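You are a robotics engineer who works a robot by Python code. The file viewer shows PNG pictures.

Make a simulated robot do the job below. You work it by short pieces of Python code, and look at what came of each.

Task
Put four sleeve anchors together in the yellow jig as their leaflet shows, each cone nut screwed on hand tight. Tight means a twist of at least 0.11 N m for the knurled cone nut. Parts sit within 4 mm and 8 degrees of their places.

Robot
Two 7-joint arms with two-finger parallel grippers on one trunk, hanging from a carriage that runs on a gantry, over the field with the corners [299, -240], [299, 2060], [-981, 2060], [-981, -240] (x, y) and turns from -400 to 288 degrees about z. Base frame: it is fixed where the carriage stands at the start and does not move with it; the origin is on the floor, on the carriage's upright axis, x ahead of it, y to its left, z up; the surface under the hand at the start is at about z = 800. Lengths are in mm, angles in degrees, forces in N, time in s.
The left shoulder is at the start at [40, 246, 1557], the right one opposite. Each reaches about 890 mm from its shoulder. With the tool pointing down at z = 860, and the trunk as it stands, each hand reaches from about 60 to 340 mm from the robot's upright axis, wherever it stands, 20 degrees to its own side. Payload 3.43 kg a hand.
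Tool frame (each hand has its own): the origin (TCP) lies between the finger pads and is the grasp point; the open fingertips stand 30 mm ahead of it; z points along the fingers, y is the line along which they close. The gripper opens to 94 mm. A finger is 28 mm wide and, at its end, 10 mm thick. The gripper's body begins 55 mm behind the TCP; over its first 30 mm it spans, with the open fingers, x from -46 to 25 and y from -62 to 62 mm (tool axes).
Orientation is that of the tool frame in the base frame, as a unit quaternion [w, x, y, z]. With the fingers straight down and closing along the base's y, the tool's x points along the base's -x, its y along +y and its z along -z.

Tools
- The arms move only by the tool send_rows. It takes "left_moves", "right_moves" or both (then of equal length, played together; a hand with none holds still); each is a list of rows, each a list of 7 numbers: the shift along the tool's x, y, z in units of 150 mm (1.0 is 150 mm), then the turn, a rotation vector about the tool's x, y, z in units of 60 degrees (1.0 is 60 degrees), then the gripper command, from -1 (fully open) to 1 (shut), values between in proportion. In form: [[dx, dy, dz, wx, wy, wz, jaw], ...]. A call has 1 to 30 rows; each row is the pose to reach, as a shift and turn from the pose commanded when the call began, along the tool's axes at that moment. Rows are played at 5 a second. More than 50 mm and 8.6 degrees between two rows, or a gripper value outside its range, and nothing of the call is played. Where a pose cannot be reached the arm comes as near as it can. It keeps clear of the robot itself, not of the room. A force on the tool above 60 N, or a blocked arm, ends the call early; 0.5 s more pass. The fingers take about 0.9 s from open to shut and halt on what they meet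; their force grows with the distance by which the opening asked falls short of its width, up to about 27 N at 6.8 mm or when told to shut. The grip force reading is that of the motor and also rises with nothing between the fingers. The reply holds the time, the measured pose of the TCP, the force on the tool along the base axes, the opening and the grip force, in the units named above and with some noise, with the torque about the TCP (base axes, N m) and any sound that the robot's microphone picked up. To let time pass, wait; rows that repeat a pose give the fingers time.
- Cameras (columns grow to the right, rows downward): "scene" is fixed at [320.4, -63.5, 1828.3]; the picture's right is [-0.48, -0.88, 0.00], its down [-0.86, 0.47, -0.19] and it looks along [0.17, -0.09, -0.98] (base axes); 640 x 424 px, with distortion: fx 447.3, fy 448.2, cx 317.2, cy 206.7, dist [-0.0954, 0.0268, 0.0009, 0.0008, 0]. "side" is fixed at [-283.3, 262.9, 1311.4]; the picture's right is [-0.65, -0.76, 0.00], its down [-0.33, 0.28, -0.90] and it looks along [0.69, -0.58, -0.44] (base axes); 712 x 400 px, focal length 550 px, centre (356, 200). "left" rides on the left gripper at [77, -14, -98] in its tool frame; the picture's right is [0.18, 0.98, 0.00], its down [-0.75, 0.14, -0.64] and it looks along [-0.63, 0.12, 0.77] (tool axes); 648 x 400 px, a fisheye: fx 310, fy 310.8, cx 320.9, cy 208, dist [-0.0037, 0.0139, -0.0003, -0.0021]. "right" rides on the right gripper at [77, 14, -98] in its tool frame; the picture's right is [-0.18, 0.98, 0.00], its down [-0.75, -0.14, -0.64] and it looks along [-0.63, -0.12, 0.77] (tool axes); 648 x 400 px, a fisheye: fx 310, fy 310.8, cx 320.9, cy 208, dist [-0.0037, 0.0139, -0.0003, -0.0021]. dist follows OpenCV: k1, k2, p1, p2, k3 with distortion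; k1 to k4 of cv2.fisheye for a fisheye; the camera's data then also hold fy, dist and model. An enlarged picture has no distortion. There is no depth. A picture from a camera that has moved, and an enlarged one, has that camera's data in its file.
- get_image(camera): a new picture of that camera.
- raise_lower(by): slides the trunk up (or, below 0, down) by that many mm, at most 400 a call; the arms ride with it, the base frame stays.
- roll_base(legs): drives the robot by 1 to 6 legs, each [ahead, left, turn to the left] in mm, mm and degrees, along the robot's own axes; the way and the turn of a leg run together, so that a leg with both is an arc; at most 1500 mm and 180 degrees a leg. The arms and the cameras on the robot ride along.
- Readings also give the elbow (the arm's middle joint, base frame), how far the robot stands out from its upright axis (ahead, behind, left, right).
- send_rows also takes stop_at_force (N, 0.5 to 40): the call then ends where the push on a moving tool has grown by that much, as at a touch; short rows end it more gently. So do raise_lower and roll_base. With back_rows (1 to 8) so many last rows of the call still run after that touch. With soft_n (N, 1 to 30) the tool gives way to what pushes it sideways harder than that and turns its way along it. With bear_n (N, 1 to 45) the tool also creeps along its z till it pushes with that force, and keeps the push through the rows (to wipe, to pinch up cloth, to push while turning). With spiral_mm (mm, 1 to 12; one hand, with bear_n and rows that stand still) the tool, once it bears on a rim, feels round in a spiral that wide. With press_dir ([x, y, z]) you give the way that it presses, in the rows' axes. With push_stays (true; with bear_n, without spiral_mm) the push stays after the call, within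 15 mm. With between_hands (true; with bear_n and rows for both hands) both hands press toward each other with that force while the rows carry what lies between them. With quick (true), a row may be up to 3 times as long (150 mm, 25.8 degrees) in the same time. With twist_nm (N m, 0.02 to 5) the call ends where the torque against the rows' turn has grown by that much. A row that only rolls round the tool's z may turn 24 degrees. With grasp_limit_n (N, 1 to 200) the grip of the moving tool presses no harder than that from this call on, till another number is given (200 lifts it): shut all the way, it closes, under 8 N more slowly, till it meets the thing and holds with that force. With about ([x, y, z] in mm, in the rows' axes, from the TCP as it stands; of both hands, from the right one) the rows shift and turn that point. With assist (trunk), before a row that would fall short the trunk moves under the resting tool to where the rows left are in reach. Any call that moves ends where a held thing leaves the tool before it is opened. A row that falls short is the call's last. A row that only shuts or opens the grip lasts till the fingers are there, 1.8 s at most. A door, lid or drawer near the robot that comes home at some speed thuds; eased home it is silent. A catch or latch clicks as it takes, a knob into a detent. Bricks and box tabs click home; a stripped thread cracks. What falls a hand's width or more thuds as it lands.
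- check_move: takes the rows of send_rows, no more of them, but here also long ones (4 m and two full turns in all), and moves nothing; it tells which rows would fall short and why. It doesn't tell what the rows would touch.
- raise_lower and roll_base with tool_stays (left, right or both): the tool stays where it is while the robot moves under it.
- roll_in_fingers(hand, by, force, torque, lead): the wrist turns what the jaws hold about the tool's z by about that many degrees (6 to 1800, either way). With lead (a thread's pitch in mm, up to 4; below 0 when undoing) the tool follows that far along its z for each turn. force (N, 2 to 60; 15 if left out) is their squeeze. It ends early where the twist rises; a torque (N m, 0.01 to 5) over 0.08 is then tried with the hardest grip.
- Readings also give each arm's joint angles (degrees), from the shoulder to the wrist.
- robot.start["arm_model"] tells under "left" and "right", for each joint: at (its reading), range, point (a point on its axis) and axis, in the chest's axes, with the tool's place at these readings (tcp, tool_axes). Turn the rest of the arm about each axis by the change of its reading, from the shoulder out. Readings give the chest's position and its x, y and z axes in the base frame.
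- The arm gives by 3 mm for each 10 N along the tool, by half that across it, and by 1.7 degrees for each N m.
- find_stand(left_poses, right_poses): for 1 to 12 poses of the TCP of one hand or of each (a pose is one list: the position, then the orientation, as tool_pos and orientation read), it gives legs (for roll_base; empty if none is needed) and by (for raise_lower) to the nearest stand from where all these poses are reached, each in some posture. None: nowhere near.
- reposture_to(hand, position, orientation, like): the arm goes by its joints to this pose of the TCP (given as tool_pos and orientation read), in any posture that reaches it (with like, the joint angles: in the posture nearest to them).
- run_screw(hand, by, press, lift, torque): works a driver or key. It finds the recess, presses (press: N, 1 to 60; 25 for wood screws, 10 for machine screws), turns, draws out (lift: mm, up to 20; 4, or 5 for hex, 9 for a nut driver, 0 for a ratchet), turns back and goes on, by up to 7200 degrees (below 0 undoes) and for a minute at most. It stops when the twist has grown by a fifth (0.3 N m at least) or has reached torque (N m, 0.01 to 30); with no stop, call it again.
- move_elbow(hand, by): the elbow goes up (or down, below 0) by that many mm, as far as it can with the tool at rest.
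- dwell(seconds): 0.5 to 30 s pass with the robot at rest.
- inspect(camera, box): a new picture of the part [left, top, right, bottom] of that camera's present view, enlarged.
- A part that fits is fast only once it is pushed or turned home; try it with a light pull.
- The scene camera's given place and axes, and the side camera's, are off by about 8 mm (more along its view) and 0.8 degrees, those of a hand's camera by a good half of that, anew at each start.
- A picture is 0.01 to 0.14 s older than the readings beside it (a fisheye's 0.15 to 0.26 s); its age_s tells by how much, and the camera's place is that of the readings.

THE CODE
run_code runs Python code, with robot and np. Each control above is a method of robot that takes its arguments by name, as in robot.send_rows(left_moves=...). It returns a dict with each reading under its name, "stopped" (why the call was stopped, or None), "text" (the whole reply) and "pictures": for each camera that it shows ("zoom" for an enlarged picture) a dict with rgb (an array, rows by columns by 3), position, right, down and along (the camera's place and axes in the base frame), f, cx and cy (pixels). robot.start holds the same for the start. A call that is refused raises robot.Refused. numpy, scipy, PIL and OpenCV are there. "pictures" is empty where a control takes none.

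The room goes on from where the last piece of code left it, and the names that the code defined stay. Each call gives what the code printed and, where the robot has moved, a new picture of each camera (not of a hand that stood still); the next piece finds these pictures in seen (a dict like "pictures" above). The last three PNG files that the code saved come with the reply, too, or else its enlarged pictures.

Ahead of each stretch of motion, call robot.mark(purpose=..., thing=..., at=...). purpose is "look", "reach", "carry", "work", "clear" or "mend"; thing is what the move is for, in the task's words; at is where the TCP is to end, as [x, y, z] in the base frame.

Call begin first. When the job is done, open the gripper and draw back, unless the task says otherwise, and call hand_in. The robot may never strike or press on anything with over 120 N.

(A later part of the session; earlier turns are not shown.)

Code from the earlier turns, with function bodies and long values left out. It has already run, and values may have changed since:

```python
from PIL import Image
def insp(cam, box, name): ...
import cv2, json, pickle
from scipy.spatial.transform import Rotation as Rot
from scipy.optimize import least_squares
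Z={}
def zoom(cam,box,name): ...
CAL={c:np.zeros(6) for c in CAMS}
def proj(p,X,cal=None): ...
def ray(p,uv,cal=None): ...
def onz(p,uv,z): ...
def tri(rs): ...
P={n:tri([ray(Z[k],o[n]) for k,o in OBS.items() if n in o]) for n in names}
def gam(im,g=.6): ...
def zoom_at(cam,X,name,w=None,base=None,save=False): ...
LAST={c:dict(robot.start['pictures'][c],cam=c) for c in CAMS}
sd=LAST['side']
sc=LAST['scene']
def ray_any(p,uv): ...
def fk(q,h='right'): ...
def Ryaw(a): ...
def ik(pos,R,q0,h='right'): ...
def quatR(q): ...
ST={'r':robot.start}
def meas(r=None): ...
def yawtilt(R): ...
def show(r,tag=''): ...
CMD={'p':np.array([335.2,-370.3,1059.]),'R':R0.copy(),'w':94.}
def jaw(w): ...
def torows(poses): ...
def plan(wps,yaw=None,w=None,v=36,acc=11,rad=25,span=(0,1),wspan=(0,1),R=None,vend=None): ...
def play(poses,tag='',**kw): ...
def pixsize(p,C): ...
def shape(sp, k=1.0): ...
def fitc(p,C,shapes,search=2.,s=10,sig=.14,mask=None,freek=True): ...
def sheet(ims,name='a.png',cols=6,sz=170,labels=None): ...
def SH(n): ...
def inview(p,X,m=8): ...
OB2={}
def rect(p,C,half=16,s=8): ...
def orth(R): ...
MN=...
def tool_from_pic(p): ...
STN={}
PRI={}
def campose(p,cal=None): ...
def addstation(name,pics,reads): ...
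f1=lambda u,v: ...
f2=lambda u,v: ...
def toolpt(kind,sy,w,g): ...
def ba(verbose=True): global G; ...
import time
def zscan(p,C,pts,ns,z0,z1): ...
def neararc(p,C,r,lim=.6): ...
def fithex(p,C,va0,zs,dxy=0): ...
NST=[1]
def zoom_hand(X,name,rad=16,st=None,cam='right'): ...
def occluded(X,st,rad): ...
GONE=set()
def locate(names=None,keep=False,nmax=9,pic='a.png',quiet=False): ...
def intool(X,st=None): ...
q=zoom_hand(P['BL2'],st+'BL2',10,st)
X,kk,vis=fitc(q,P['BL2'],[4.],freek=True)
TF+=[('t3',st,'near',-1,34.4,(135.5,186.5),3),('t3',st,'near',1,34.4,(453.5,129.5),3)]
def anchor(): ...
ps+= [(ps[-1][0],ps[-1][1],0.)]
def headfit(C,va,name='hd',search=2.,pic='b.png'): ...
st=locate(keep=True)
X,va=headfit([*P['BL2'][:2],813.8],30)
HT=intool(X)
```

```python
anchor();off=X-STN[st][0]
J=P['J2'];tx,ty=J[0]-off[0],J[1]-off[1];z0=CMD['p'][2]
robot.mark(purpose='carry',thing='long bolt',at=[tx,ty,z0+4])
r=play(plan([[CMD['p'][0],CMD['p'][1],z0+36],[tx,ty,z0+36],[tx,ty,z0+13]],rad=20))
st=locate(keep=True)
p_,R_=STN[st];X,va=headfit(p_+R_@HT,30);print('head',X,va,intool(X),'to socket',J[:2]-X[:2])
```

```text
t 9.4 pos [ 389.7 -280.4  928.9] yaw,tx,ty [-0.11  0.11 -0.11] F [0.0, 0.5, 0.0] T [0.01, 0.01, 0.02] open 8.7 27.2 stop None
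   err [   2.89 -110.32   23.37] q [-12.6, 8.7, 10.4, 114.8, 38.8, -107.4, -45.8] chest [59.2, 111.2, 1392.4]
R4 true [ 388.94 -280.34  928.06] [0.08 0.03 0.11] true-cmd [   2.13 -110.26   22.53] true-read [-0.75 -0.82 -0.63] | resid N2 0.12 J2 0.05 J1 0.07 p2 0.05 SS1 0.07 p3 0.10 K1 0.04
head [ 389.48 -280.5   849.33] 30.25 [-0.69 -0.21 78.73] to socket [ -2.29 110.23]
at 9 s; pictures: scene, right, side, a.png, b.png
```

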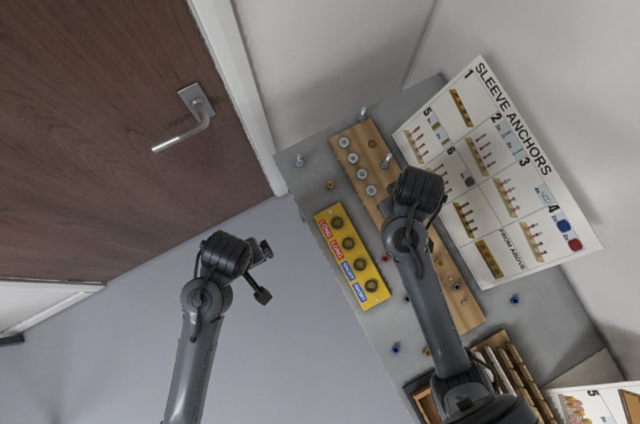

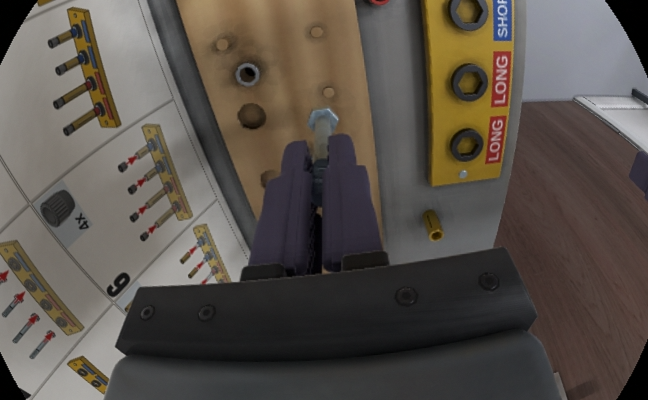

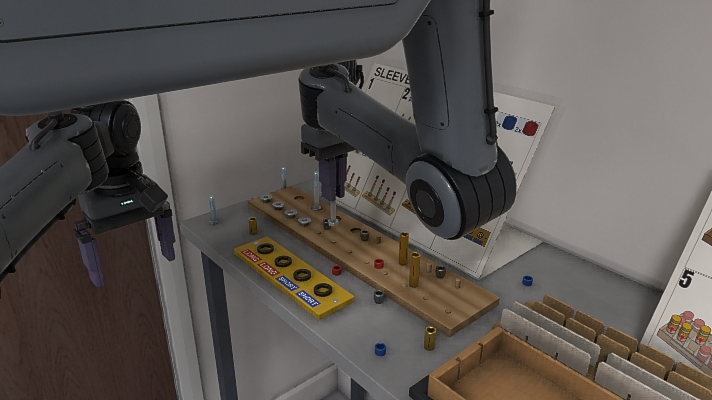

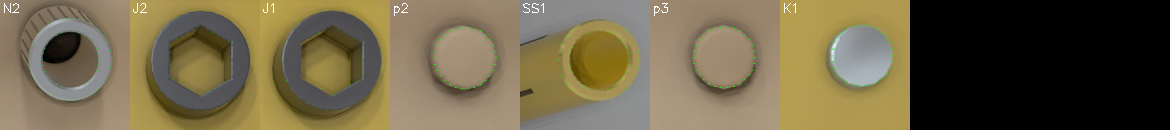

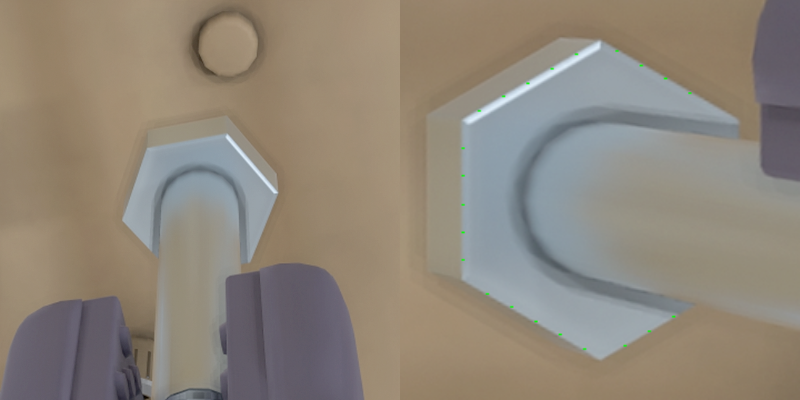

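```python
print(r['text'])
anchor()
ps=plan([[tx,ty,z0+36],[tx,ty,z0+13]],rad=20)
c=robot.check_move(right_moves=torows(ps));print(c['text'])
ps=plan([[tx,ty,z0+20],[tx,ty,z0+13]],rad=5)
c=robot.check_move(right_moves=torows(ps));print(c['text'])
```

```text
time: 9.4
left_tool_pos: [447.9, 47.4, 891.3]
left_orientation: [0.0, 0.0, 1.0, 0.0]
left_ft_force: [-0.8, 0.0, 0.4]
left_wrist_torque: [-0.02, 0.01, -0.01]
left_opening: 93.9
left_gripper_force: 0.0
left_joint angles: [8.8, -8.9, -37.1, 84.5, -14.1, -97.1, 52.0]
left_elbow: [174.8, 282.9, 1066.8]
right_tool_pos: [389.7, -280.4, 928.9]
right_orientation: [0.001, 0.001, 1.0, 0.001]
right_ft_force: [0.0, 0.5, 0.0]
right_wrist_torque: [0.01, 0.01, 0.02]
right_opening: 8.7
right_gripper_force: 27.2
right_joint angles: [-12.6, 8.7, 10.4, 114.8, 38.8, -107.4, -45.8]
right_elbow: [57.2, -193.7, 1061.7]
right hand out of reach, approached as far as the arm can: row 5 (row 5: the arm would meet the robot's body; short by 33.0 mm and 0.0 degrees)
right joints allow a turn about the tool's z of: [0.0, -160.0]
trunk travel left (down, up): [-545.0, 236.0]
robot x, y, heading: [59.4, 108.8, 0.3]
stands out: [442.0, 94.0, 312.0, 446.0]
chest position: [59.2, 111.2, 1392.4]
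chest axes: [[1.0, 0.0, 0.0002], [0.0, 1.0, -0.0001], [-0.0002, 0.0001, 1.0]]
right hand would fall short: row 1, 2, 3, 4, 5, 6, 7, 8 (row 1: the arm would meet the robot's body; short by 6.0 mm and 0.0 degrees; another posture of the arm reaches the last pose; with assist the robot looks for a place from which the rows are in reach)
right hand would fall short: row 1, 2, 3, 4, 5, 6, 7 (row 1: the arm would meet the robot's body; short by 8.0 mm and 0.0 degrees; another posture of the arm reaches the last pose; with assist the robot looks for a place from which the rows are in reach)
at 9 s; pictures: scene, side
```

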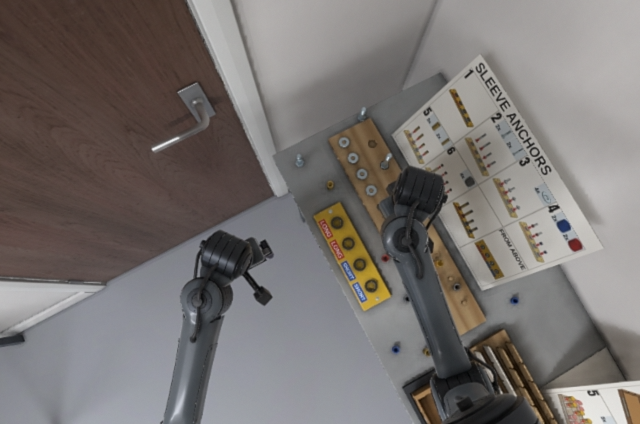

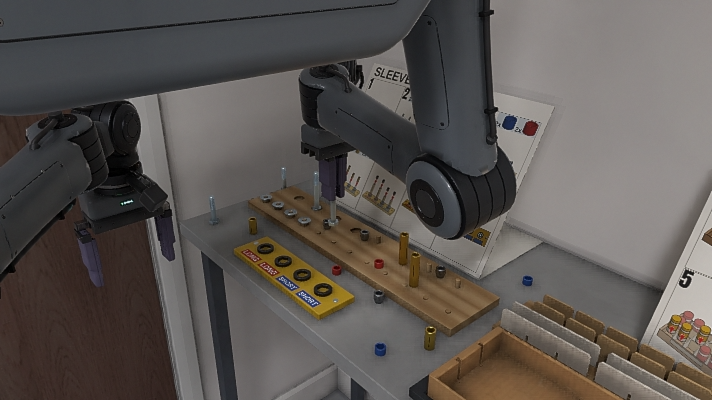

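```python
def chk(pts,yaws=None,sh=(0,0,0)):
    ps=[(np.array(p,float)-np.array(sh),Ryaw(0 if yaws is None else yaws[i]),9.) for i,p in enumerate(pts)]
    return robot.check_move(right_moves=torows(ps))['text']
for sh in [(0,0,0),(60,0,0)]:
  for x in (441,387,279):
    out=[]
    for z in range(820,960,10):
        t=chk([[389,-280,z-30],[x,-170,z-30],[x,-170,z]],sh=sh)
        out.append('%d:%s'%(z,'x' if 'short' in t else 'ok'))
    print(sh,x,' '.join(out))
print(t)
```

```text
(0, 0, 0) 441 820:ok 830:ok 840:ok 850:ok 860:ok 870:ok 880:ok 890:ok 900:x 910:x 920:x 930:x 940:x 950:x
(0, 0, 0) 387 820:ok 830:ok 840:ok 850:ok 860:ok 870:ok 880:ok 890:ok 900:x 910:x 920:x 930:x 940:x 950:x
(0, 0, 0) 279 820:x 830:x 840:x 850:ok 860:ok 870:ok 880:ok 890:ok 900:ok 910:ok 920:ok 930:ok 940:x 950:x
(60, 0, 0) 441 820:ok 830:ok 840:ok 850:ok 860:ok 870:ok 880:ok 890:ok 900:x 910:x 920:x 930:x 940:x 950:x
(60, 0, 0) 387 820:ok 830:ok 840:ok 850:ok 860:ok 870:ok 880:ok 890:ok 900:ok 910:ok 920:x 930:x 940:x 950:x
(60, 0, 0) 279 820:ok 830:x 840:x 850:x 860:x 870:x 880:x 890:x 900:ok 910:ok 920:ok 930:ok 940:ok 950:ok
every row is in reach
at 9 s; pictures: scene, side
```

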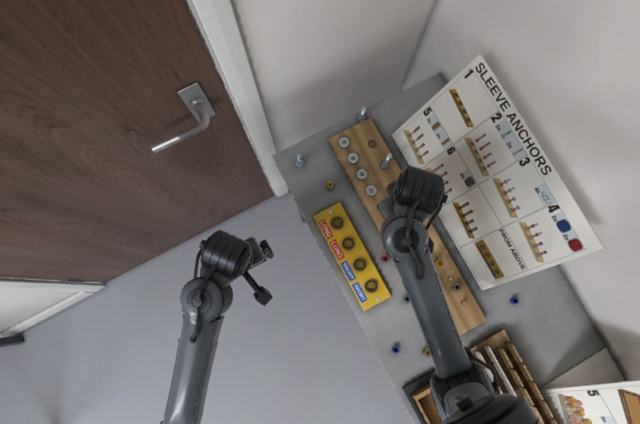

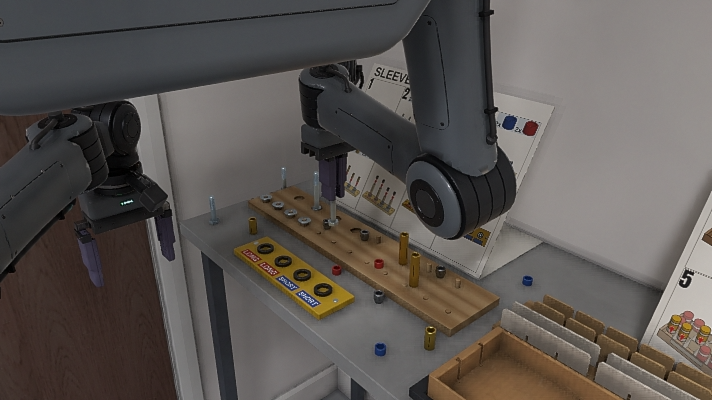

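```python
print(chk([[389,-280,790],[279,-170,790],[279,-170,820]]))
print(chk([[389,-280,820],[279,-170,820],[279,-170,850]],sh=(60,0,0)))
def chkpath(wps,sh,yaws=None):
    # start near the present pose, as seen from a shifted trunk
    t=chk([CMD['p']+np.array(sh)+[0,0,-60]]+wps,None if yaws is None else [0]+yaws,sh)
    return 'ok' if 'short' not in t else t[:150]
for sh in [(0,0,70),(50,0,70),(50,-30,70),(50,-30,55)]:
    print(sh)
    print(' J1',chkpath([[441,-170,940],[441,-170,845]],sh))
    print(' J2',chkpath([[387,-170,940],[387,-170,845]],sh))
    print(' J3',chkpath([[333,-170,915],[333,-170,845]],sh))
    print(' J4',chkpath([[333,-230,900],[279,-170,915],[279,-170,845]],sh))
    print(' W1',chkpath([[602,-275,900],[602,-275,848]],sh))
    print(' BS1',chkpath([[611,-161,900],[611,-161,858]],sh,[-17,-17]))
    print(' BS2',chkpath([[642,-347,900],[642,-347,858]],sh,[-25,-25]))
```

```text
right hand would fall short: row 2 (row 2: the arm would meet the robot's body; short by 85.0 mm and 0.0 degrees; another posture of the arm reaches the last pose; with assist the robot looks for a place from which the rows are in reach)
right hand would fall short: row 2, 3 (row 2: the arm would meet the robot's body; short by 121.0 mm and 0.0 degrees; another posture of the arm reaches the last pose; with assist the robot looks for a place from which the rows are in reach)
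(0, 0, 70)
 J1 ok
 J2 ok
 J3 right hand would fall short: row 3 (row 3: the arm would meet the robot's body; short by 6.0 mm and 0.0 degrees; another posture of the arm reaches th
 J4 right hand would fall short: row 4 (row 4: the arm would meet the robot's body; short by 44.0 mm and 0.0 degrees; another posture of the arm reaches t
 W1 ok
 BS1 ok
 BS2 right hand would fall short: row 3 (row 3: the arm is stretched; short by 19.0 mm and 0.0 degrees; the last pose is in reach with the trunk moved by -
(50, 0, 70)
 J1 ok
 J2 ok
 J3 right hand would fall short: row 3 (row 3: the arm would meet the robot's body; short by 41.0 mm and 0.0 degrees; another posture of the arm reaches t
 J4 right hand would fall short: row 2, 3, 4 (row 2: the arm would meet the robot's body; short by 8.0 mm and 0.0 degrees; another posture of the arm reac
 W1 ok
 BS1 ok
 BS2 ok
(50, -30, 70)
 J1 ok
 J2 ok
 J3 right hand would fall short: row 3 (row 3: the arm would meet the robot's body; short by 23.0 mm and 0.0 degrees; another posture of the arm reaches t
 J4 right hand would fall short: row 4 (row 4: the arm would meet the robot's body; short by 64.0 mm and 0.0 degrees; another posture of the arm reaches t
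 W1 ok
 BS1 ok
 BS2 ok
(50, -30, 55)
 J1 ok
 J2 ok
 J3 right hand would fall short: row 3 (row 3: the arm would meet the robot's body; short by 6.0 mm and 0.0 degrees; another posture of the arm reaches th
 J4 right hand would fall short: row 4 (row 4: the arm would meet the robot's body; short by 47.0 mm and 0.0 degrees; another posture of the arm reaches t
 W1 ok
 BS1 ok
 BS2 ok
at 9 s; pictures: scene, side
```

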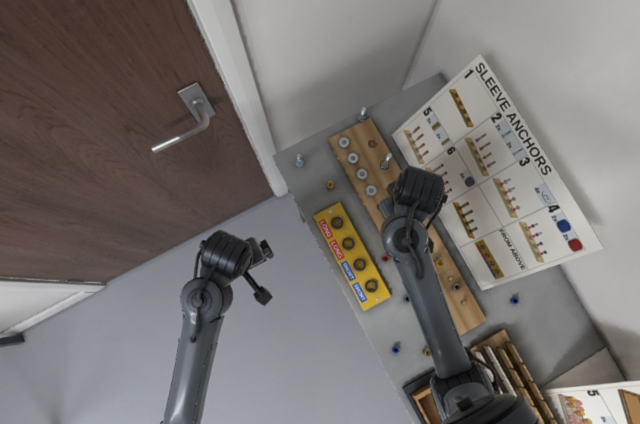

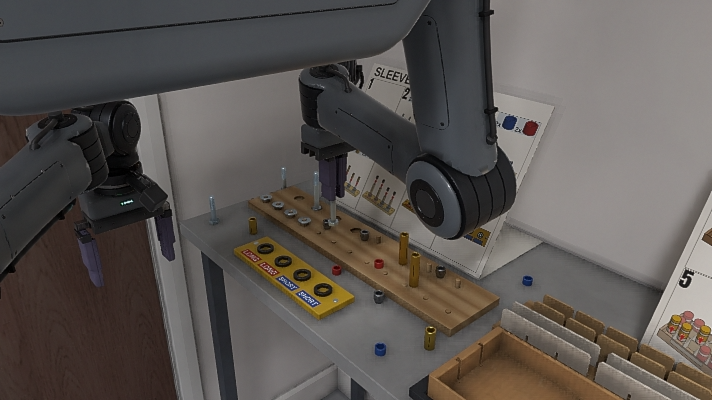

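```python
def code_(t):
    if 'short' not in t: return '.'
    return 'B' if 'body' in t else ('S' if 'stretched' in t else 'L')
t0=time.time()
for yw in (0,60):
  for z in (845,775):
    print('yaw',yw,'z',z,' x=',list(range(120,660,60)))
    for y in (-440,-350,-260,-170,-110,-50):
        print('  y',y,' '.join(code_(chk([[389,-280,880],[420,-280,z+40],[x,y,z+40],[x,y,z]],[yw]*4)) for x in range(120,660,60)))
print(time.time()-t0)
```

```text
yaw 0 z 845  x= [120, 180, 240, 300, 360, 420, 480, 540, 600]
  y -440 . . . . . . . . .
  y -350 B B . . . . . . .
  y -260 B B B . . . . . .
  y -170 B B . . . . . . .
  y -110 . . . . . . . . .
  y -50 . . . . . . L L .
yaw 0 z 775  x= [120, 180, 240, 300, 360, 420, 480, 540, 600]
  y -440 B . . . . . . . S
  y -350 B B B . . . . . .
  y -260 B B B B . . . . .
  y -170 B B B B . . . . .
  y -110 B B B B . . . . .
  y -50 B . . . . L L L L
yaw 60 z 845  x= [120, 180, 240, 300, 360, 420, 480, 540, 600]
  y -440 . . . . . . . . .
  y -350 B B B . . . . . .
  y -260 B B B . . . . . .
  y -170 B B . . . . . . .
  y -110 . . . . . . . . .
  y -50 . . . . . . . . .
yaw 60 z 775  x= [120, 180, 240, 300, 360, 420, 480, 540, 600]
  y -440 B . . . . . . . S
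  y -350 B B B . . . . . .
  y -260 B B B B . . . . .
  y -170 B B B . . . . . .
  y -110 B . . . . . . . .
  y -50 . . . . . L L L .
40.705069065093994
at 9 s; pictures: scene, side
```

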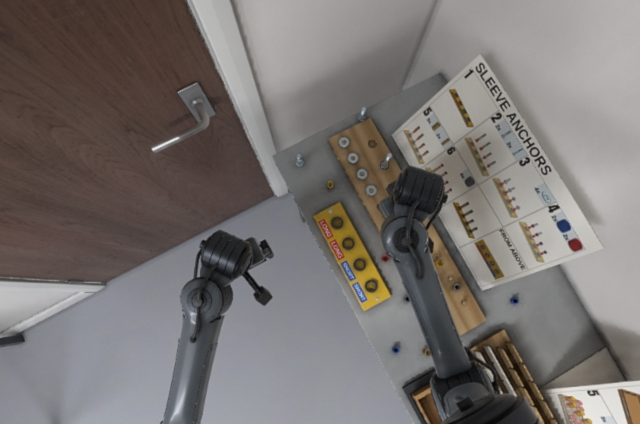

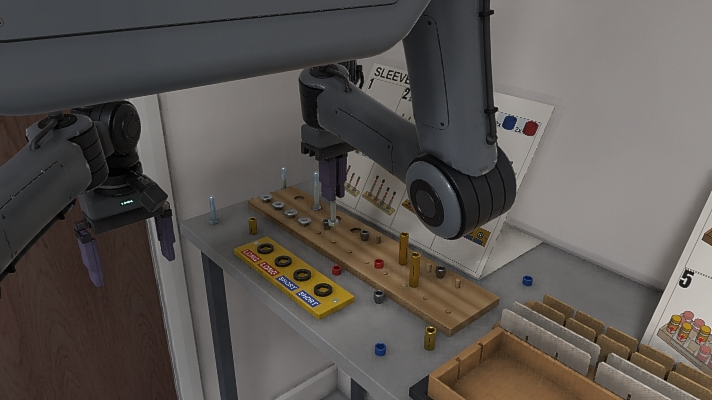

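```python
c,d=ray_any(sc,(155,150));c2,d2=ray_any(sd,(28,130));print('lever end',tri([(c,d),(c2,d2)]))
print('plate',tri([ray_any(sc,(186,97)),ray_any(sd,(95,147))]))
BC=np.array([59.3,111.2,1392.2])
def emu(st_,seq):
    bx,by,h,dz=st_;Rm=Rot.from_euler('z',-h,degrees=True).as_matrix();ps=[]
    for x,y,z,yw in seq: ps.append((Rm@(np.array([x,y,z])-[bx,by,1557+dz])+BC,Ryaw(yw-h),9.))
    t=robot.check_move(right_moves=torows(ps))['text']
    return 'ok' if 'short' not in t else t[28:130]
def suite(st_,yw=0):
    S={'long':[(389,-280,928,yw),(387,-170,928,yw),(387,-170,896,yw),(387,-170,940,yw),(510,-335,940,yw),(510,-335,893,yw),(441,-170,930,yw),(441,-170,896,yw)],
    'short':[(389,-280,928,yw),(611,-161,900,yw-17),(611,-161,858,yw-17),(333,-170,900,yw),(333,-170,868,yw),(642,-347,900,yw-25),(642,-347,858,yw-25),(279,-170,900,yw),(279,-170,868,yw)],
    'wash':[(389,-280,928,yw),(602,-275,848,yw),(441,-170,940,yw),(441,-170,846,yw),(470,-275,848,yw),(279,-170,915,yw),(279,-170,846,yw),(333,-170,846,yw)],
    'near':[(389,-280,928,yw),(318,-229,832,yw),(279,-170,900,yw),(131,-152,832,yw),(279,-170,900,yw),(95,-444,900,yw),(95,-444,832,yw),(95,-210,845,yw),(187,-337,848,yw),(216,-229,834,yw)],
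    'high':[(389,-280,928,yw),(254,-319,880,yw),(387,-170,965,yw),(441,-170,965,yw),(525,-197,845,yw)]}
    print(st_,yw)
    for k,s_ in S.items(): print('   ',k,emu(st_,s_))
suite((190,286,0,-150));suite((230,300,0,-140));suite((299,273,-30,-140));suite((260,280,-15,-140))
```

```text
lever end [ 703.52   94.51 1019.65]
plate [815.   -12.26 935.4 ]
(190, 286, 0, -150) 0
    long ok
    short  row 5, 9 (row 5: the arm would meet the robot's body; short by 21.0 mm and 0.0 degrees; another postu
    wash  row 6, 7, 8 (row 6: the arm would meet the robot's body; short by 23.0 mm and 0.0 degrees; another po
    near  row 2, 4, 5 (row 2: the arm would meet the robot's body; short by 15.0 mm and 0.0 degrees; another po
    high ok
(230, 300, 0, -140) 0
    long ok
    short  row 4, 9 (row 4: the arm would meet the robot's body; short by 44.0 mm and 3.0 degrees; another postu
    wash  row 6, 7, 8 (row 6: the arm would meet the robot's body; short by 67.0 mm and 0.0 degrees; another po
    near  row 2, 4, 5 (row 2: the arm would meet the robot's body; short by 18.0 mm and 0.0 degrees; another po
    high ok
(299, 273, -30, -140) 0
    long ok
    short  row 9 (row 9: the arm would meet the robot's body; short by 7.0 mm and 0.0 degrees; another posture o
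    wash  row 7, 8 (row 7: the arm would meet the robot's body; short by 33.0 mm and 0.0 degrees; another postu
    near  row 4, 5, 10 (row 4: the arm would meet the robot's body; short by 161.0 mm and 0.0 degrees; another 
    high ok
(260, 280, -15, -140) 0
    long ok
    short  row 5, 9 (row 5: the arm would meet the robot's body; short by 28.0 mm and 0.0 degrees; another postu
    wash  row 6, 7, 8 (row 6: the arm would meet the robot's body; short by 33.0 mm and 0.0 degrees; another po
    near  row 2, 4, 5, 10 (row 2: the arm would meet the robot's body; short by 19.0 mm and 0.0 degrees; anothe
    high ok
at 9 s; pictures: scene, side
```

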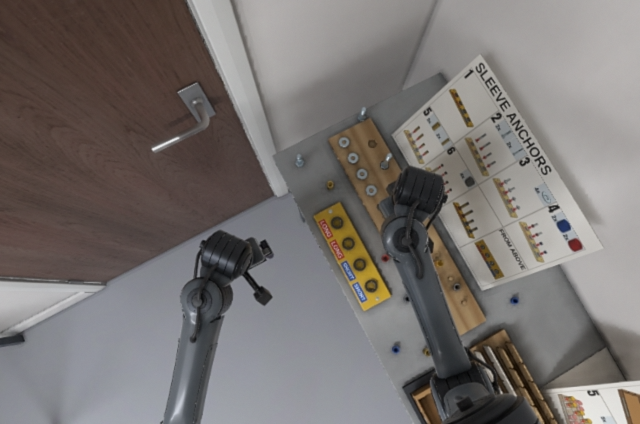

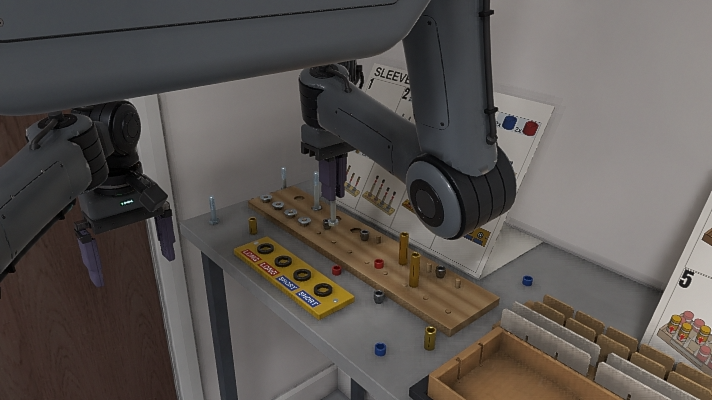

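```python
def suite(st_,yw=0,keys=None,y0=60):
    s0=[(389,-280,928,y0),(420,-280,900,yw)]
    S={'long':[(387,-170,928,yw),(387,-170,896,yw),(387,-170,930,yw),(510,-335,930,yw),(510,-335,893,yw),(441,-170,925,yw),(441,-170,896,yw)],
    'short':[(611,-161,900,yw-17),(611,-161,858,yw-17),(333,-170,900,yw),(333,-170,868,yw),(642,-347,900,yw-25),(642,-347,858,yw-25),(279,-170,900,yw),(279,-170,868,yw)],
    'wash':[(602,-275,848,yw),(441,-170,935,yw),(441,-170,846,yw),(470,-275,848,yw),(279,-170,910,yw),(279,-170,846,yw),(333,-170,846,yw)],
    'near':[(318,-229,832,yw),(279,-170,900,yw),(131,-152,832,yw),(279,-170,900,yw),(95,-444,900,0),(95,-444,832,0),(95,-210,845,yw),(187,-337,848,yw),(216,-229,834,yw)],
    'high':[(254,-319,880,yw),(387,-170,965,yw),(441,-170,965,yw),(441,-170,846,yw),(525,-197,845,yw)]}
    print(st_,yw,' | '.join(k+' '+emu(st_,s0+S[k]).split('(row')[0] for k in (keys or S)))
for st_ in [(59,111,0,-165),(59,111,0,-180),(59,60,0,-165),(40,60,0,-165),(59,60,0,-125),(59,111,0,-125)]:
    for yw in (0,60): suite(st_,yw,['long','short','wash'])
for st_ in [(-60,111,0,-165),(-120,111,0,-165),(-120,60,0,-165),(-120,60,0,-120),(-60,60,0,-120),(-160,60,0,-165)]:
    for yw in (0,60): suite(st_,yw,['near','high'])
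```

```text
(59, 111, 0, -165) 0 long  row 3, 4, 5, 6, 8, 9  | short  row 3  | wash  row 4, 5 
(59, 111, 0, -165) 60 long ok | short ok | wash ok
(59, 111, 0, -180) 0 long  row 3, 4, 5, 6, 8, 9  | short  row 3, 4, 5, 7  | wash  row 4, 5 
(59, 111, 0, -180) 60 long ok | short ok | wash ok
(59, 60, 0, -165) 0 long  row 3, 4, 5, 6, 8, 9  | short  row 3, 4, 5  | wash  row 4, 7 
(59, 60, 0, -165) 60 long ok | short ok | wash ok
(40, 60, 0, -165) 0 long  row 3, 4, 5, 6, 8, 9  | short  row 3, 4, 5, 9  | wash  row 4, 5 
(40, 60, 0, -165) 60 long ok | short ok | wash ok
(59, 60, 0, -125) 0 long ok | short ok | wash  row 4 
(59, 60, 0, -125) 60 long ok | short ok | wash ok
(59, 111, 0, -125) 0 long ok | short ok | wash  row 4 
(59, 111, 0, -125) 60 long ok | short ok | wash ok
(-60, 111, 0, -165) 0 near  row 4, 9, 10  | high  row 4, 5, 6 
(-60, 111, 0, -165) 60 near  row 9, 10  | high ok
(-120, 111, 0, -165) 0 near  row 4, 6, 7, 9  | high  row 4, 5, 6 
(-120, 111, 0, -165) 60 near  row 9  | high ok
(-120, 60, 0, -165) 0 near  row 4, 9  | high  row 4, 5, 6 
(-120, 60, 0, -165) 60 near  row 9  | high ok
(-120, 60, 0, -120) 0 near  row 9  | high  row 4, 5, 7 
(-120, 60, 0, -120) 60 near  row 9  | high  row 7 
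(-60, 60, 0, -120) 0 near  row 5  | high  row 4, 5 
(-60, 60, 0, -120) 60 near  row 8, 9, 10, 11  | high ok
(-160, 60, 0, -165) 0 near  row 4, 7, 9  | high  row 4, 5, 7 
(-160, 60, 0, -165) 60 near ok | high  row 7
at 9 s; pictures: scene, side
```

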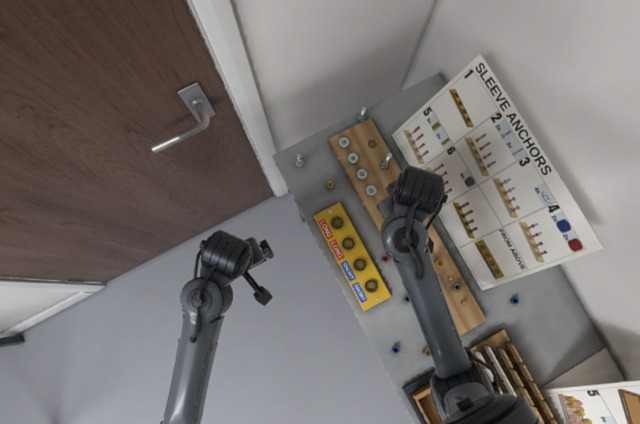

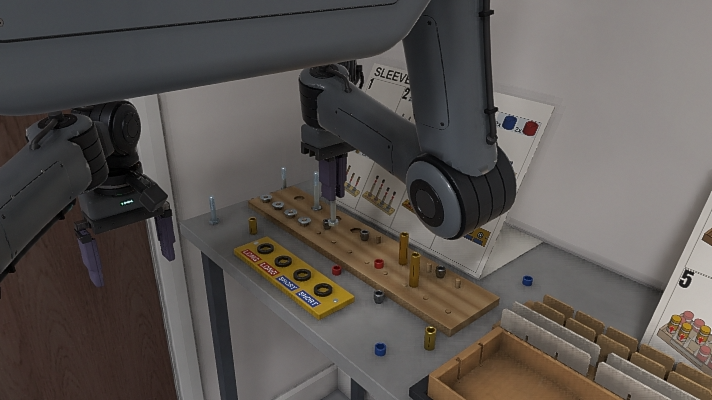

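```python
HT=intool(X)
def play(poses,tag='',check=True,**kw):
    rows=torows(poses)
    if check:
        t=robot.check_move(right_moves=rows)['text']
        if 'short' in t: raise Exception('NOT PLAYED: '+t)
    r=robot.send_rows(right_moves=rows,**kw)
    show(r,tag)
    extra=[l for l in r['text'].split('\n') if not l.startswith(('time','left_','right_','trunk travel','robot x','stands out','chest'))]
    if extra: print('   !!',extra)
    if r['stopped'] or 'out of reach' in r['text']:
        CMD['p']=meas(r)[0]; CMD['R']=poses[-1][1]
    else:
        CMD['p'],CMD['R'],CMD['w']=poses[-1]
        print('   err',meas(r)[0]-CMD['p'],'q',r['right_joint angles'])
    return r
def tcp_for(Xw,toolpt_,yaw): return np.array(Xw,float)-Ryaw(yaw)@toolpt_
anchor();CMD['w']=0.
T_=tcp_for([J[0],J[1],817+4+6],HT,60)
robot.mark(purpose='carry',thing='long bolt',at=list(T_-[0,0,9]))
r=play(plan([[T_[0],T_[1],926],T_],yaw=60,rad=15,span=(0,.8)))
st=locate(keep=True)
p_,R_=STN[st]
def headfit(C,va,name='hd',search=2.,pic='b.png'):
    st=ST['st'];q=zoom_hand(C,st+name,20,st)
    d=np.array(C[:2])-campose(q)[0][:2];d/=np.linalg.norm(d);n=np.array([-d[1],d[0]])
    mk=lambda pts:~((pts@d>0)&(np.abs(pts@n)<6.5))
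    X,kk,vis=fitc(q,C,[('hex',17,va)],search=search,mask=mk,freek=False)
    h=fithex(q,X,va,[C[2]])
    X,kk,vis=fitc(q,X,[('hex',17,h[2])],search=.5,mask=mk,freek=False)
    if pic: Image.fromarray(np.hstack([gam(cv2.resize(q['rgb'],(400,400))),cv2.resize(vis,(400,400))])).save(pic)
    return X,h[2]
X,va=headfit(p_+R_@HT,30);print('head',X,va,intool(X),'to socket',J[:2]-X[:2])
```

```text
t 12.3 pos [ 385.6 -170.4  907. ] yaw,tx,ty [59.9  -0.06  0.1 ] F [-0.4, 0.0, 0.1] T [0.01, 0.02, 0.02] open 8.7 27.3 stop None
   !! ["right joints allow a turn about the tool's z of: [50.0, -120.0]"]
   err [-1.07  0.37  1.27] q [-17.3, 4.1, -0.8, 118.0, 19.0, -101.3, -76.6]
R5 true [ 386.48 -170.51  907.63] [60.03 -0.05  0.12] true-cmd [-0.18  0.25  1.9 ] true-read [ 1.   -0.01  1.15] | resid J2 0.02 J3 0.08 N1 0.11 W4 0.03 SS1 0.08 W3 0.02 K1 0.10 W2 0.06 p1 0.08
head [ 386.85 -170.12  828.9 ] 30.0 [-0.67 -0.23 78.73] to socket [ 0.34 -0.15]
at 12 s; pictures: scene, right, side, a.png, b.png
```

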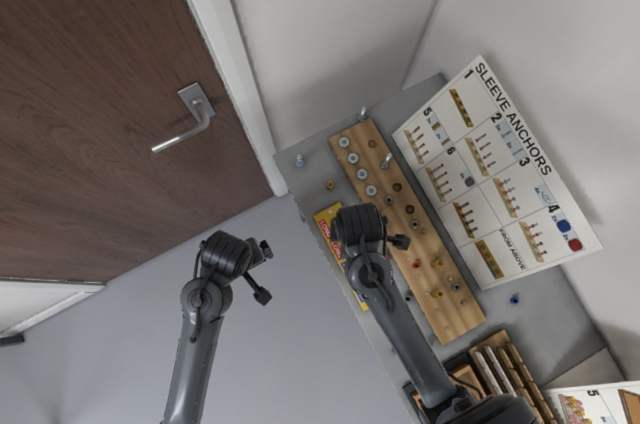

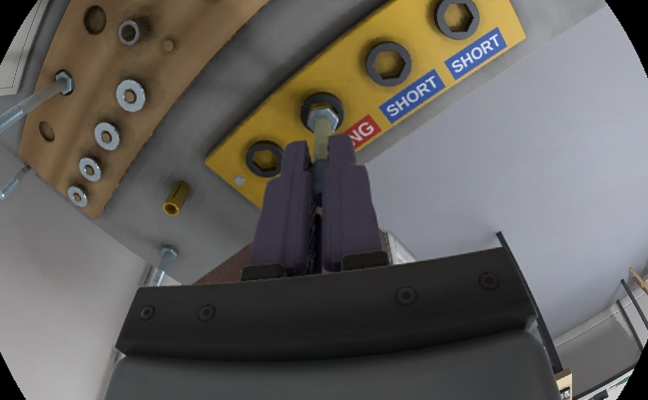

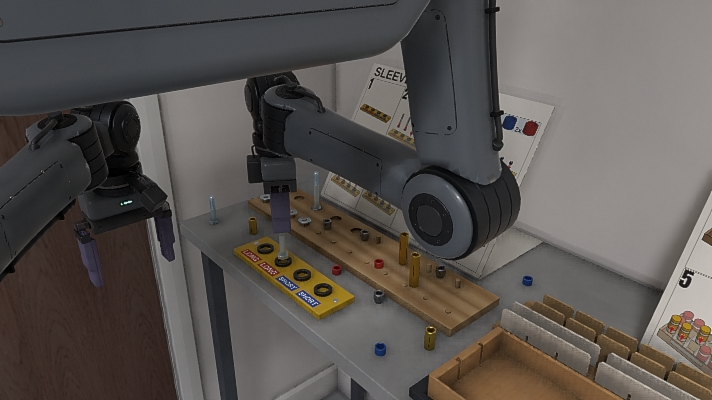

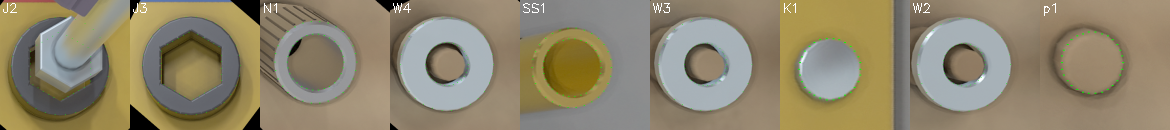

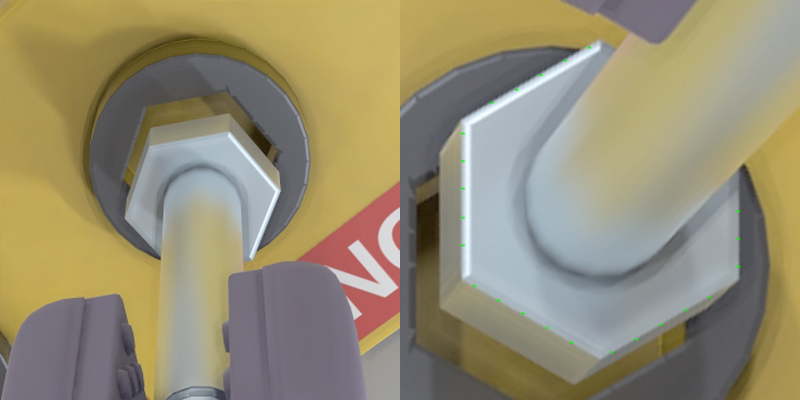

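```python
uvh=proj(Z[st+'hd'],X)
OB2.pop(st+'J2',None)
ba(False)
def sidehead(C,va=30):
    q=zoom_at('side',C,'sh')
    d=np.array(C[:2])-campose(q)[0][:2];d/=np.linalg.norm(d);n=np.array([-d[1],d[0]])
    Xs,kk,vis=fitc(q,C,[('hex',17,va)],search=2.5,mask=lambda pts:~((pts@d>0)&(np.abs(pts@n)<6.)),freek=False)
    return q,Xs,vis
p_,R_=STN[st];X=onz(Z[st+'hd'],uvh,p_[2]-78.6)
q,Xs,vis=sidehead(X)
Xt=tri([ray(q,proj(q,Xs)),ray(Z[st+'hd'],uvh)]);print('hand',X,'side',Xs,'tri',Xt,intool(Xt),'J',P['J2'])
Image.fromarray(np.hstack([gam(q['rgb']),cv2.resize(vis,(400,400))])).save('b.png')
```

```text
rms 0.4125113191429821 max 2.058048307855681 G [ 24.23  21.51  39.24 -63.98  13.62   0.71  29.98]
scene [-0.1   2.53 -0.59] [-0.26 -0.54 -0.74] +- [2.   2.44 1.77]
side [5.74 0.22 9.61] [-0.03  0.8   0.02] +- [1.56 0.81 1.64]
left [-0.5  -0.45  0.28] [-0.17  0.   -0.15] +- [1.01 1.03 1.02]
right [ 0.58 -0.72  0.33] [ 0.09 -0.45 -0.22] +- [0.17 0.29 0.44]
R0 [ 335.88 -370.08 1058.98] [0.45 0.32 0.5 ] [ 0.05  0.11 -0.09]
L0 [ 386.7   -61.29 1055.39] [ 0.06  0.55 -0.96] [ 0.01  0.   -0.01]
R1 [ 394.52 -260.8  1059.16] [-0.13 -0.9   0.1 ] [ 0.04 -0.05 -0.01]
R2 [ 390.3  -333.11  902.34] [-0.26  0.53  0.02] [-0.02 -0.11  0.21]
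R3 [ 390.11 -335.25  892.54] [-0.05 -0.25  0.  ] [-0.03 -0.1   0.23]
R4 [ 388.81 -280.11  927.99] [-0.88 -0.58 -0.7 ] [0.03 0.04 0.05]
R5 [ 386.37 -170.3   907.5 ] [0.89 0.21 1.02] [60.   -0.04  0.13]
hand [ 386.71 -170.    828.9 ] side [ 385.93 -169.86  828.9 ] tri [ 386.63 -170.07  828.6 ] [-0.47 -0.23 78.9 ] J [ 387.08 -170.1   816.62]
at 12 s; pictures: b.png
```

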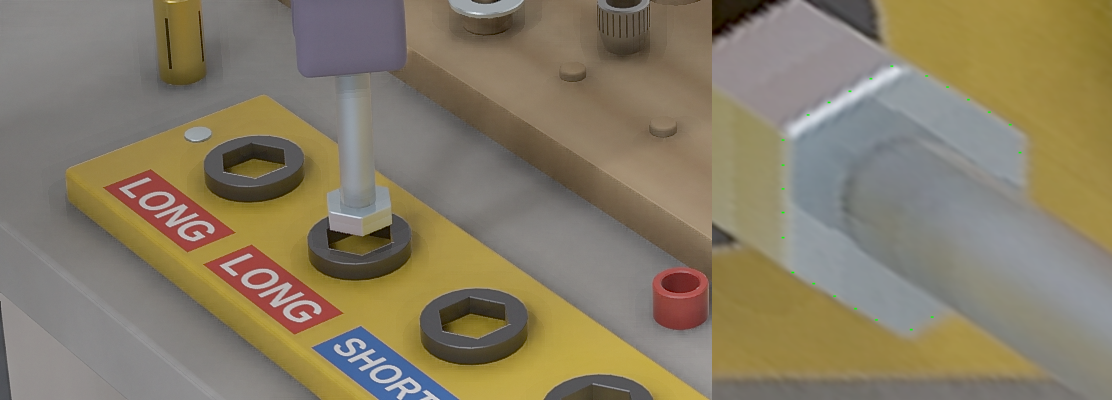

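```python
anchor();d=P['J2']-Xt;p0=CMD['p'].copy()
robot.mark(purpose='carry',thing='long bolt',at=list(p0+[d[0],d[1],-11]))
ps=[(p0+[d[0],d[1],-z],CMD['R'],0.) for z in (3,6,9,11.2)]
r=play(ps,stop_at_force=4)
st=locate(keep=False,names=['J3','N1','W4','SS1','W3','K1','W2','p1'])
p_,R_=STN[st];HT=np.array([-0.47,-0.23,78.9]);X,va=headfit(p_+R_@HT,30);print('head',X,va,intool(X),'to socket',P['J2']-X)
q,Xs,vis=sidehead(X);Image.fromarray(gam(q['rgb'])).save('c.png')
```

```text
t 13.6 pos [ 387.7 -170.3  895.8] yaw,tx,ty [59.9  -0.06  0.1 ] F [-0.2, -0.8, -0.1] T [-0.03, 0.01, -0.02] open 8.7 26.6 stop None
   !! ["right joints allow a turn about the tool's z of: [50.0, -120.0]"]
   err [ 0.88  0.03 -0.5 ] q [-17.3, 3.4, -0.5, 116.2, 18.9, -99.5, -77.2]
R6 true [ 387.16 -170.33  895.18] [59.97 -0.    0.16] true-cmd [ 0.34 -0.   -1.12] true-read [-0.05 -0.19 -0.81] | resid J3 0.08 N1 0.06 W4 0.02 SS1 0.04 W3 0.02 K1 0.05 W2 0.04 p1 0.10
head [ 387.56 -169.9   816.28] 30.0 [-0.68 -0.31 78.9 ] to socket [-0.47 -0.19  0.34]
at 14 s; pictures: scene, right, side, a.png, b.png, c.png
```

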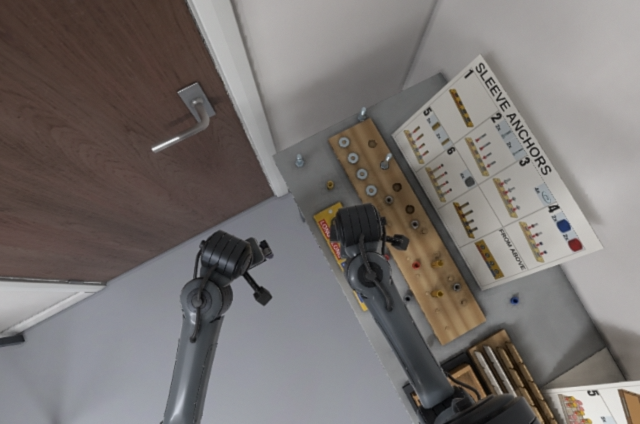

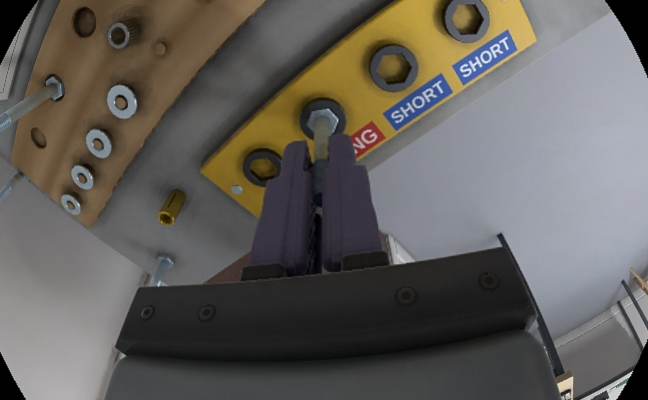

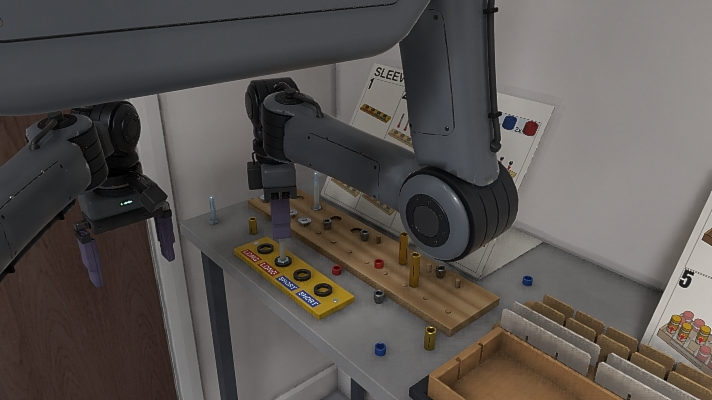

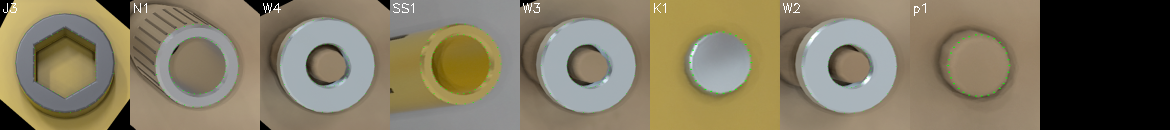

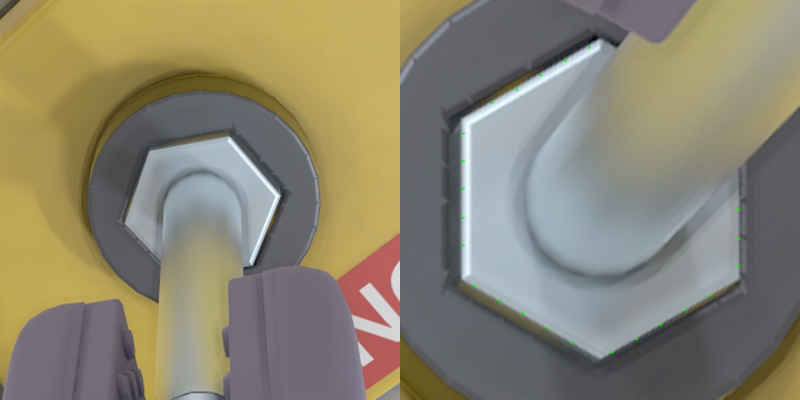

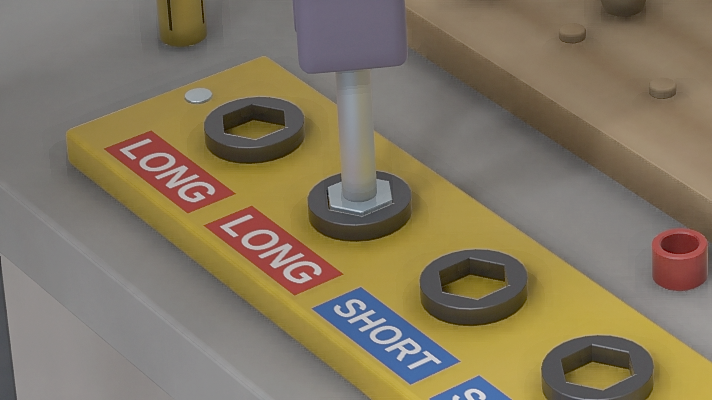

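```python
print('head tri',tri([ray(q,proj(q,Xs)),ray(Z[st+'hd'],proj(Z[st+'hd'],X))]))
anchor();p0=CMD['p'].copy()
robot.mark(purpose='clear',thing='long bolt',at=list(p0))
r=play([(p0-[0,0,.6],CMD['R'],0.),(p0-[0,0,.6],CMD['R'],30.)])
B=P['BL1']
robot.mark(purpose='reach',thing='long bolt',at=[B[0],B[1],893])
r=play(plan([[p0[0],p0[1],945],[B[0],B[1],945],[B[0],B[1],901]],rad=18))
GONE.add('J2')
st=locate(keep=True)
q=zoom_hand(B,st+'BL1',10,st);X,kk,vis=fitc(q,B,[4.],freek=True);print('tip',X,kk,intool(X),B)
q=zoom_at('side',[387,-170,850],'x',w=160);Image.fromarray(gam(q['rgb'])).save('c.png')
```

```text
head tri [ 387.19 -170.34  817.64]
 t 14.7 pos [ 387.8 -170.8  893.8] yaw,tx,ty [59.9  -0.06  0.1 ] F [0.7, -0.4, 0.3] T [-0.01, 0.0, 0.01] open 29.7 0.0 stop None
   !! ["right joints allow a turn about the tool's z of: [50.0, -120.0]"]
   err [ 0.64 -0.47 -0.78] q [-17.3, 3.3, -0.4, 116.0, 18.9, -99.3, -77.2]
 t 17.6 pos [ 509.8 -334.7  900.6] yaw,tx,ty [59.9   0.1   0.06] F [-0.5, -0.3, 0.1] T [-0.04, 0.01, -0.02] open 29.7 0.0 stop None
   !! ["right joints allow a turn about the tool's z of: [90.0, -140.0]"]
   err [-0.34  0.1  -0.4 ] q [9.5, 6.4, 20.9, 87.6, 15.6, -99.2, -97.0]
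R7 true [ 510.01 -334.87  900.67] [59.95  0.01  0.1 ] true-cmd [-0.12 -0.07 -0.33] true-read [-0.01  0.2   0.13] | resid W4 0.10 W2 0.02 N1 0.04 J1 0.09 p1 2.63 R1 0.11 J3 0.04 p2 0.11 K1 0.08
tip [ 509.89 -334.58  891.11] 0.9881030955595842 [-0.2   0.24  9.56] [ 510.14 -334.8   891.11]
at 18 s; pictures: scene, right, side, a.png, c.png
```

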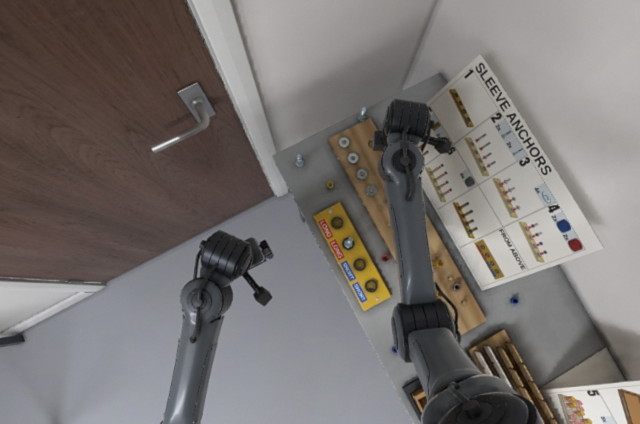

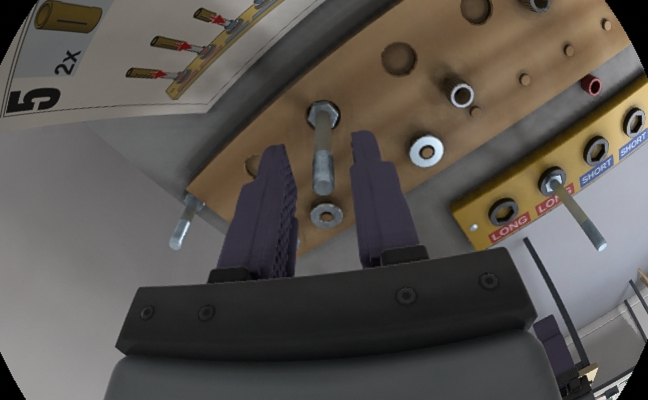

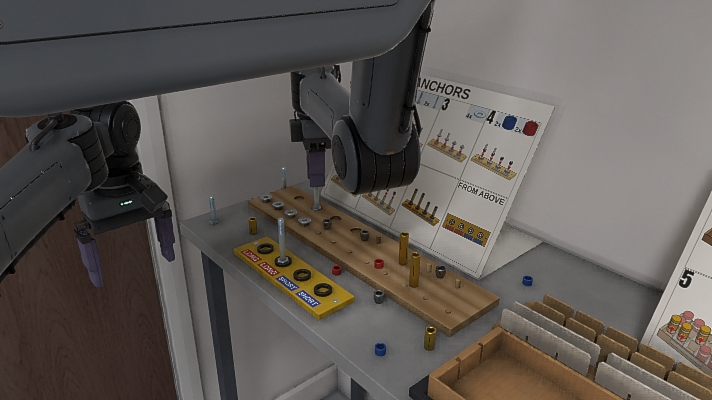

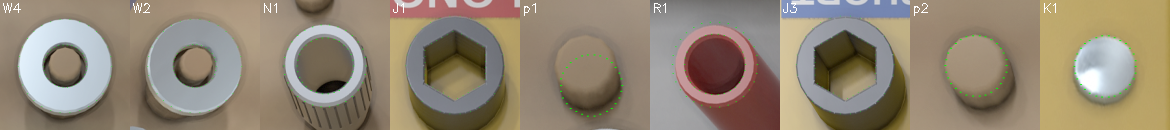

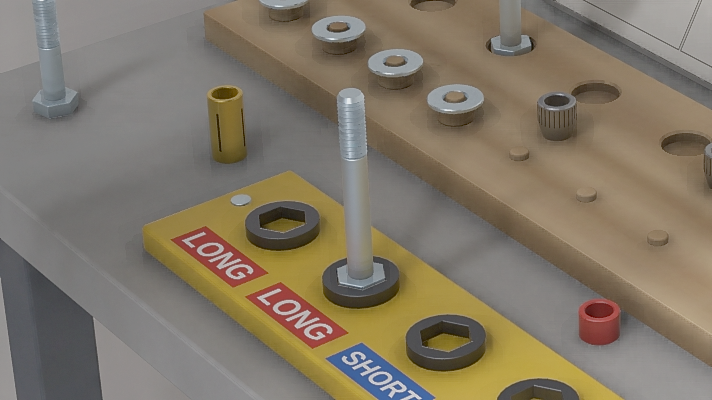

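```python
def quiet_extra(): pass
anchor()
ps=plan([[X[0],X[1],893]],w=20,acc=5);ps+=[(ps[-1][0],ps[-1][1],0.)]
r=play(ps);GONE.add('BL1')
st=locate(keep=True,pic=None)
X,va=headfit([B[0],B[1],813.7],30);HT=intool(X);print(X,va,HT)
assert 7<r['right_opening']<11 and abs(va-30)<2
anchor();p0=CMD['p'].copy();J=P['J1']
T_=tcp_for([J[0],J[1],827],HT,60)
robot.mark(purpose='carry',thing='long bolt',at=list(T_-[0,0,9.4]))
r=play(plan([[p0[0],p0[1],928],[T_[0],T_[1],928],T_],rad=18))
def over_socket(Jn,va=30):
    st=locate(keep=True,names=[n for n in P if n!=Jn and n[:2] not in('BL','BS')])
    p_,R_=STN[st];X,va=headfit(p_+R_@HT,va)
    q,Xs,vis=sidehead(X,va);Xt=tri([ray(q,proj(q,Xs)),ray(Z[st+'hd'],proj(Z[st+'hd'],X))])
    Image.fromarray(np.hstack([gam(q['rgb']),cv2.resize(vis,(400,400))])).save('c.png')
    print('hand',X,'va',va,'side',Xs,'tri',Xt,intool(Xt),'to socket',P[Jn]-Xt)
    return Xt,va
Xt,va=over_socket('J1')
```

```text
t 19.2 pos [ 509.1 -334.6  892.9] yaw,tx,ty [60.    0.04  0.16] F [-0.3, -0.7, 0.8] T [0.01, -0.04, 0.02] open 8.9 27.2 stop None
   !! ["right joints allow a turn about the tool's z of: [320.0, -150.0]"]
   err [-0.79 -0.02 -0.1 ] q [9.5, 6.0, 21.1, 86.6, 15.4, -98.0, -97.0]
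R8 true [ 509.62 -334.2   892.43] [59.94 -0.06  0.11] true-cmd [-0.27  0.38 -0.57] true-read [ 0.78  0.62 -0.23] | resid W4 0.10 N1 0.06 J1 0.09 p1 2.38 J3 0.06 p2 0.07 K1 0.11 p3 0.05
[ 510.28 -334.    813.7 ] 30.0 [-0.65 -0.55 78.72]
 t 21.7 pos [ 438.1 -171.   906.7] yaw,tx,ty [60.    0.04  0.16] F [0.2, 0.9, -0.7] T [-0.04, -0.02, 0.0] open 8.9 26.8 stop None
   !! ["right joints allow a turn about the tool's z of: [40.0, -130.0]"]
   err [-2.1  -0.66  0.98] q [-7.9, 4.9, -2.2, 109.7, 21.5, -102.7, -78.1]
R9 true [ 439.37 -170.5   906.39] [59.99  0.03  0.24] true-cmd [-0.83 -0.16  0.67] true-read [ 0.7   0.42 -0.37] | resid SS1 0.05 W4 0.02 W3 0.03 W2 0.01 W1 0.08
hand [ 439.65 -170.14  827.67] va 30.25 side [ 440.93 -171.41  827.67] tri [ 439.35 -170.49  828.71] [-0.12 -0.28 77.68] to socket [  1.66   0.43 -12.11]
at 22 s; pictures: scene, right, side, a.png, b.png, c.png
```

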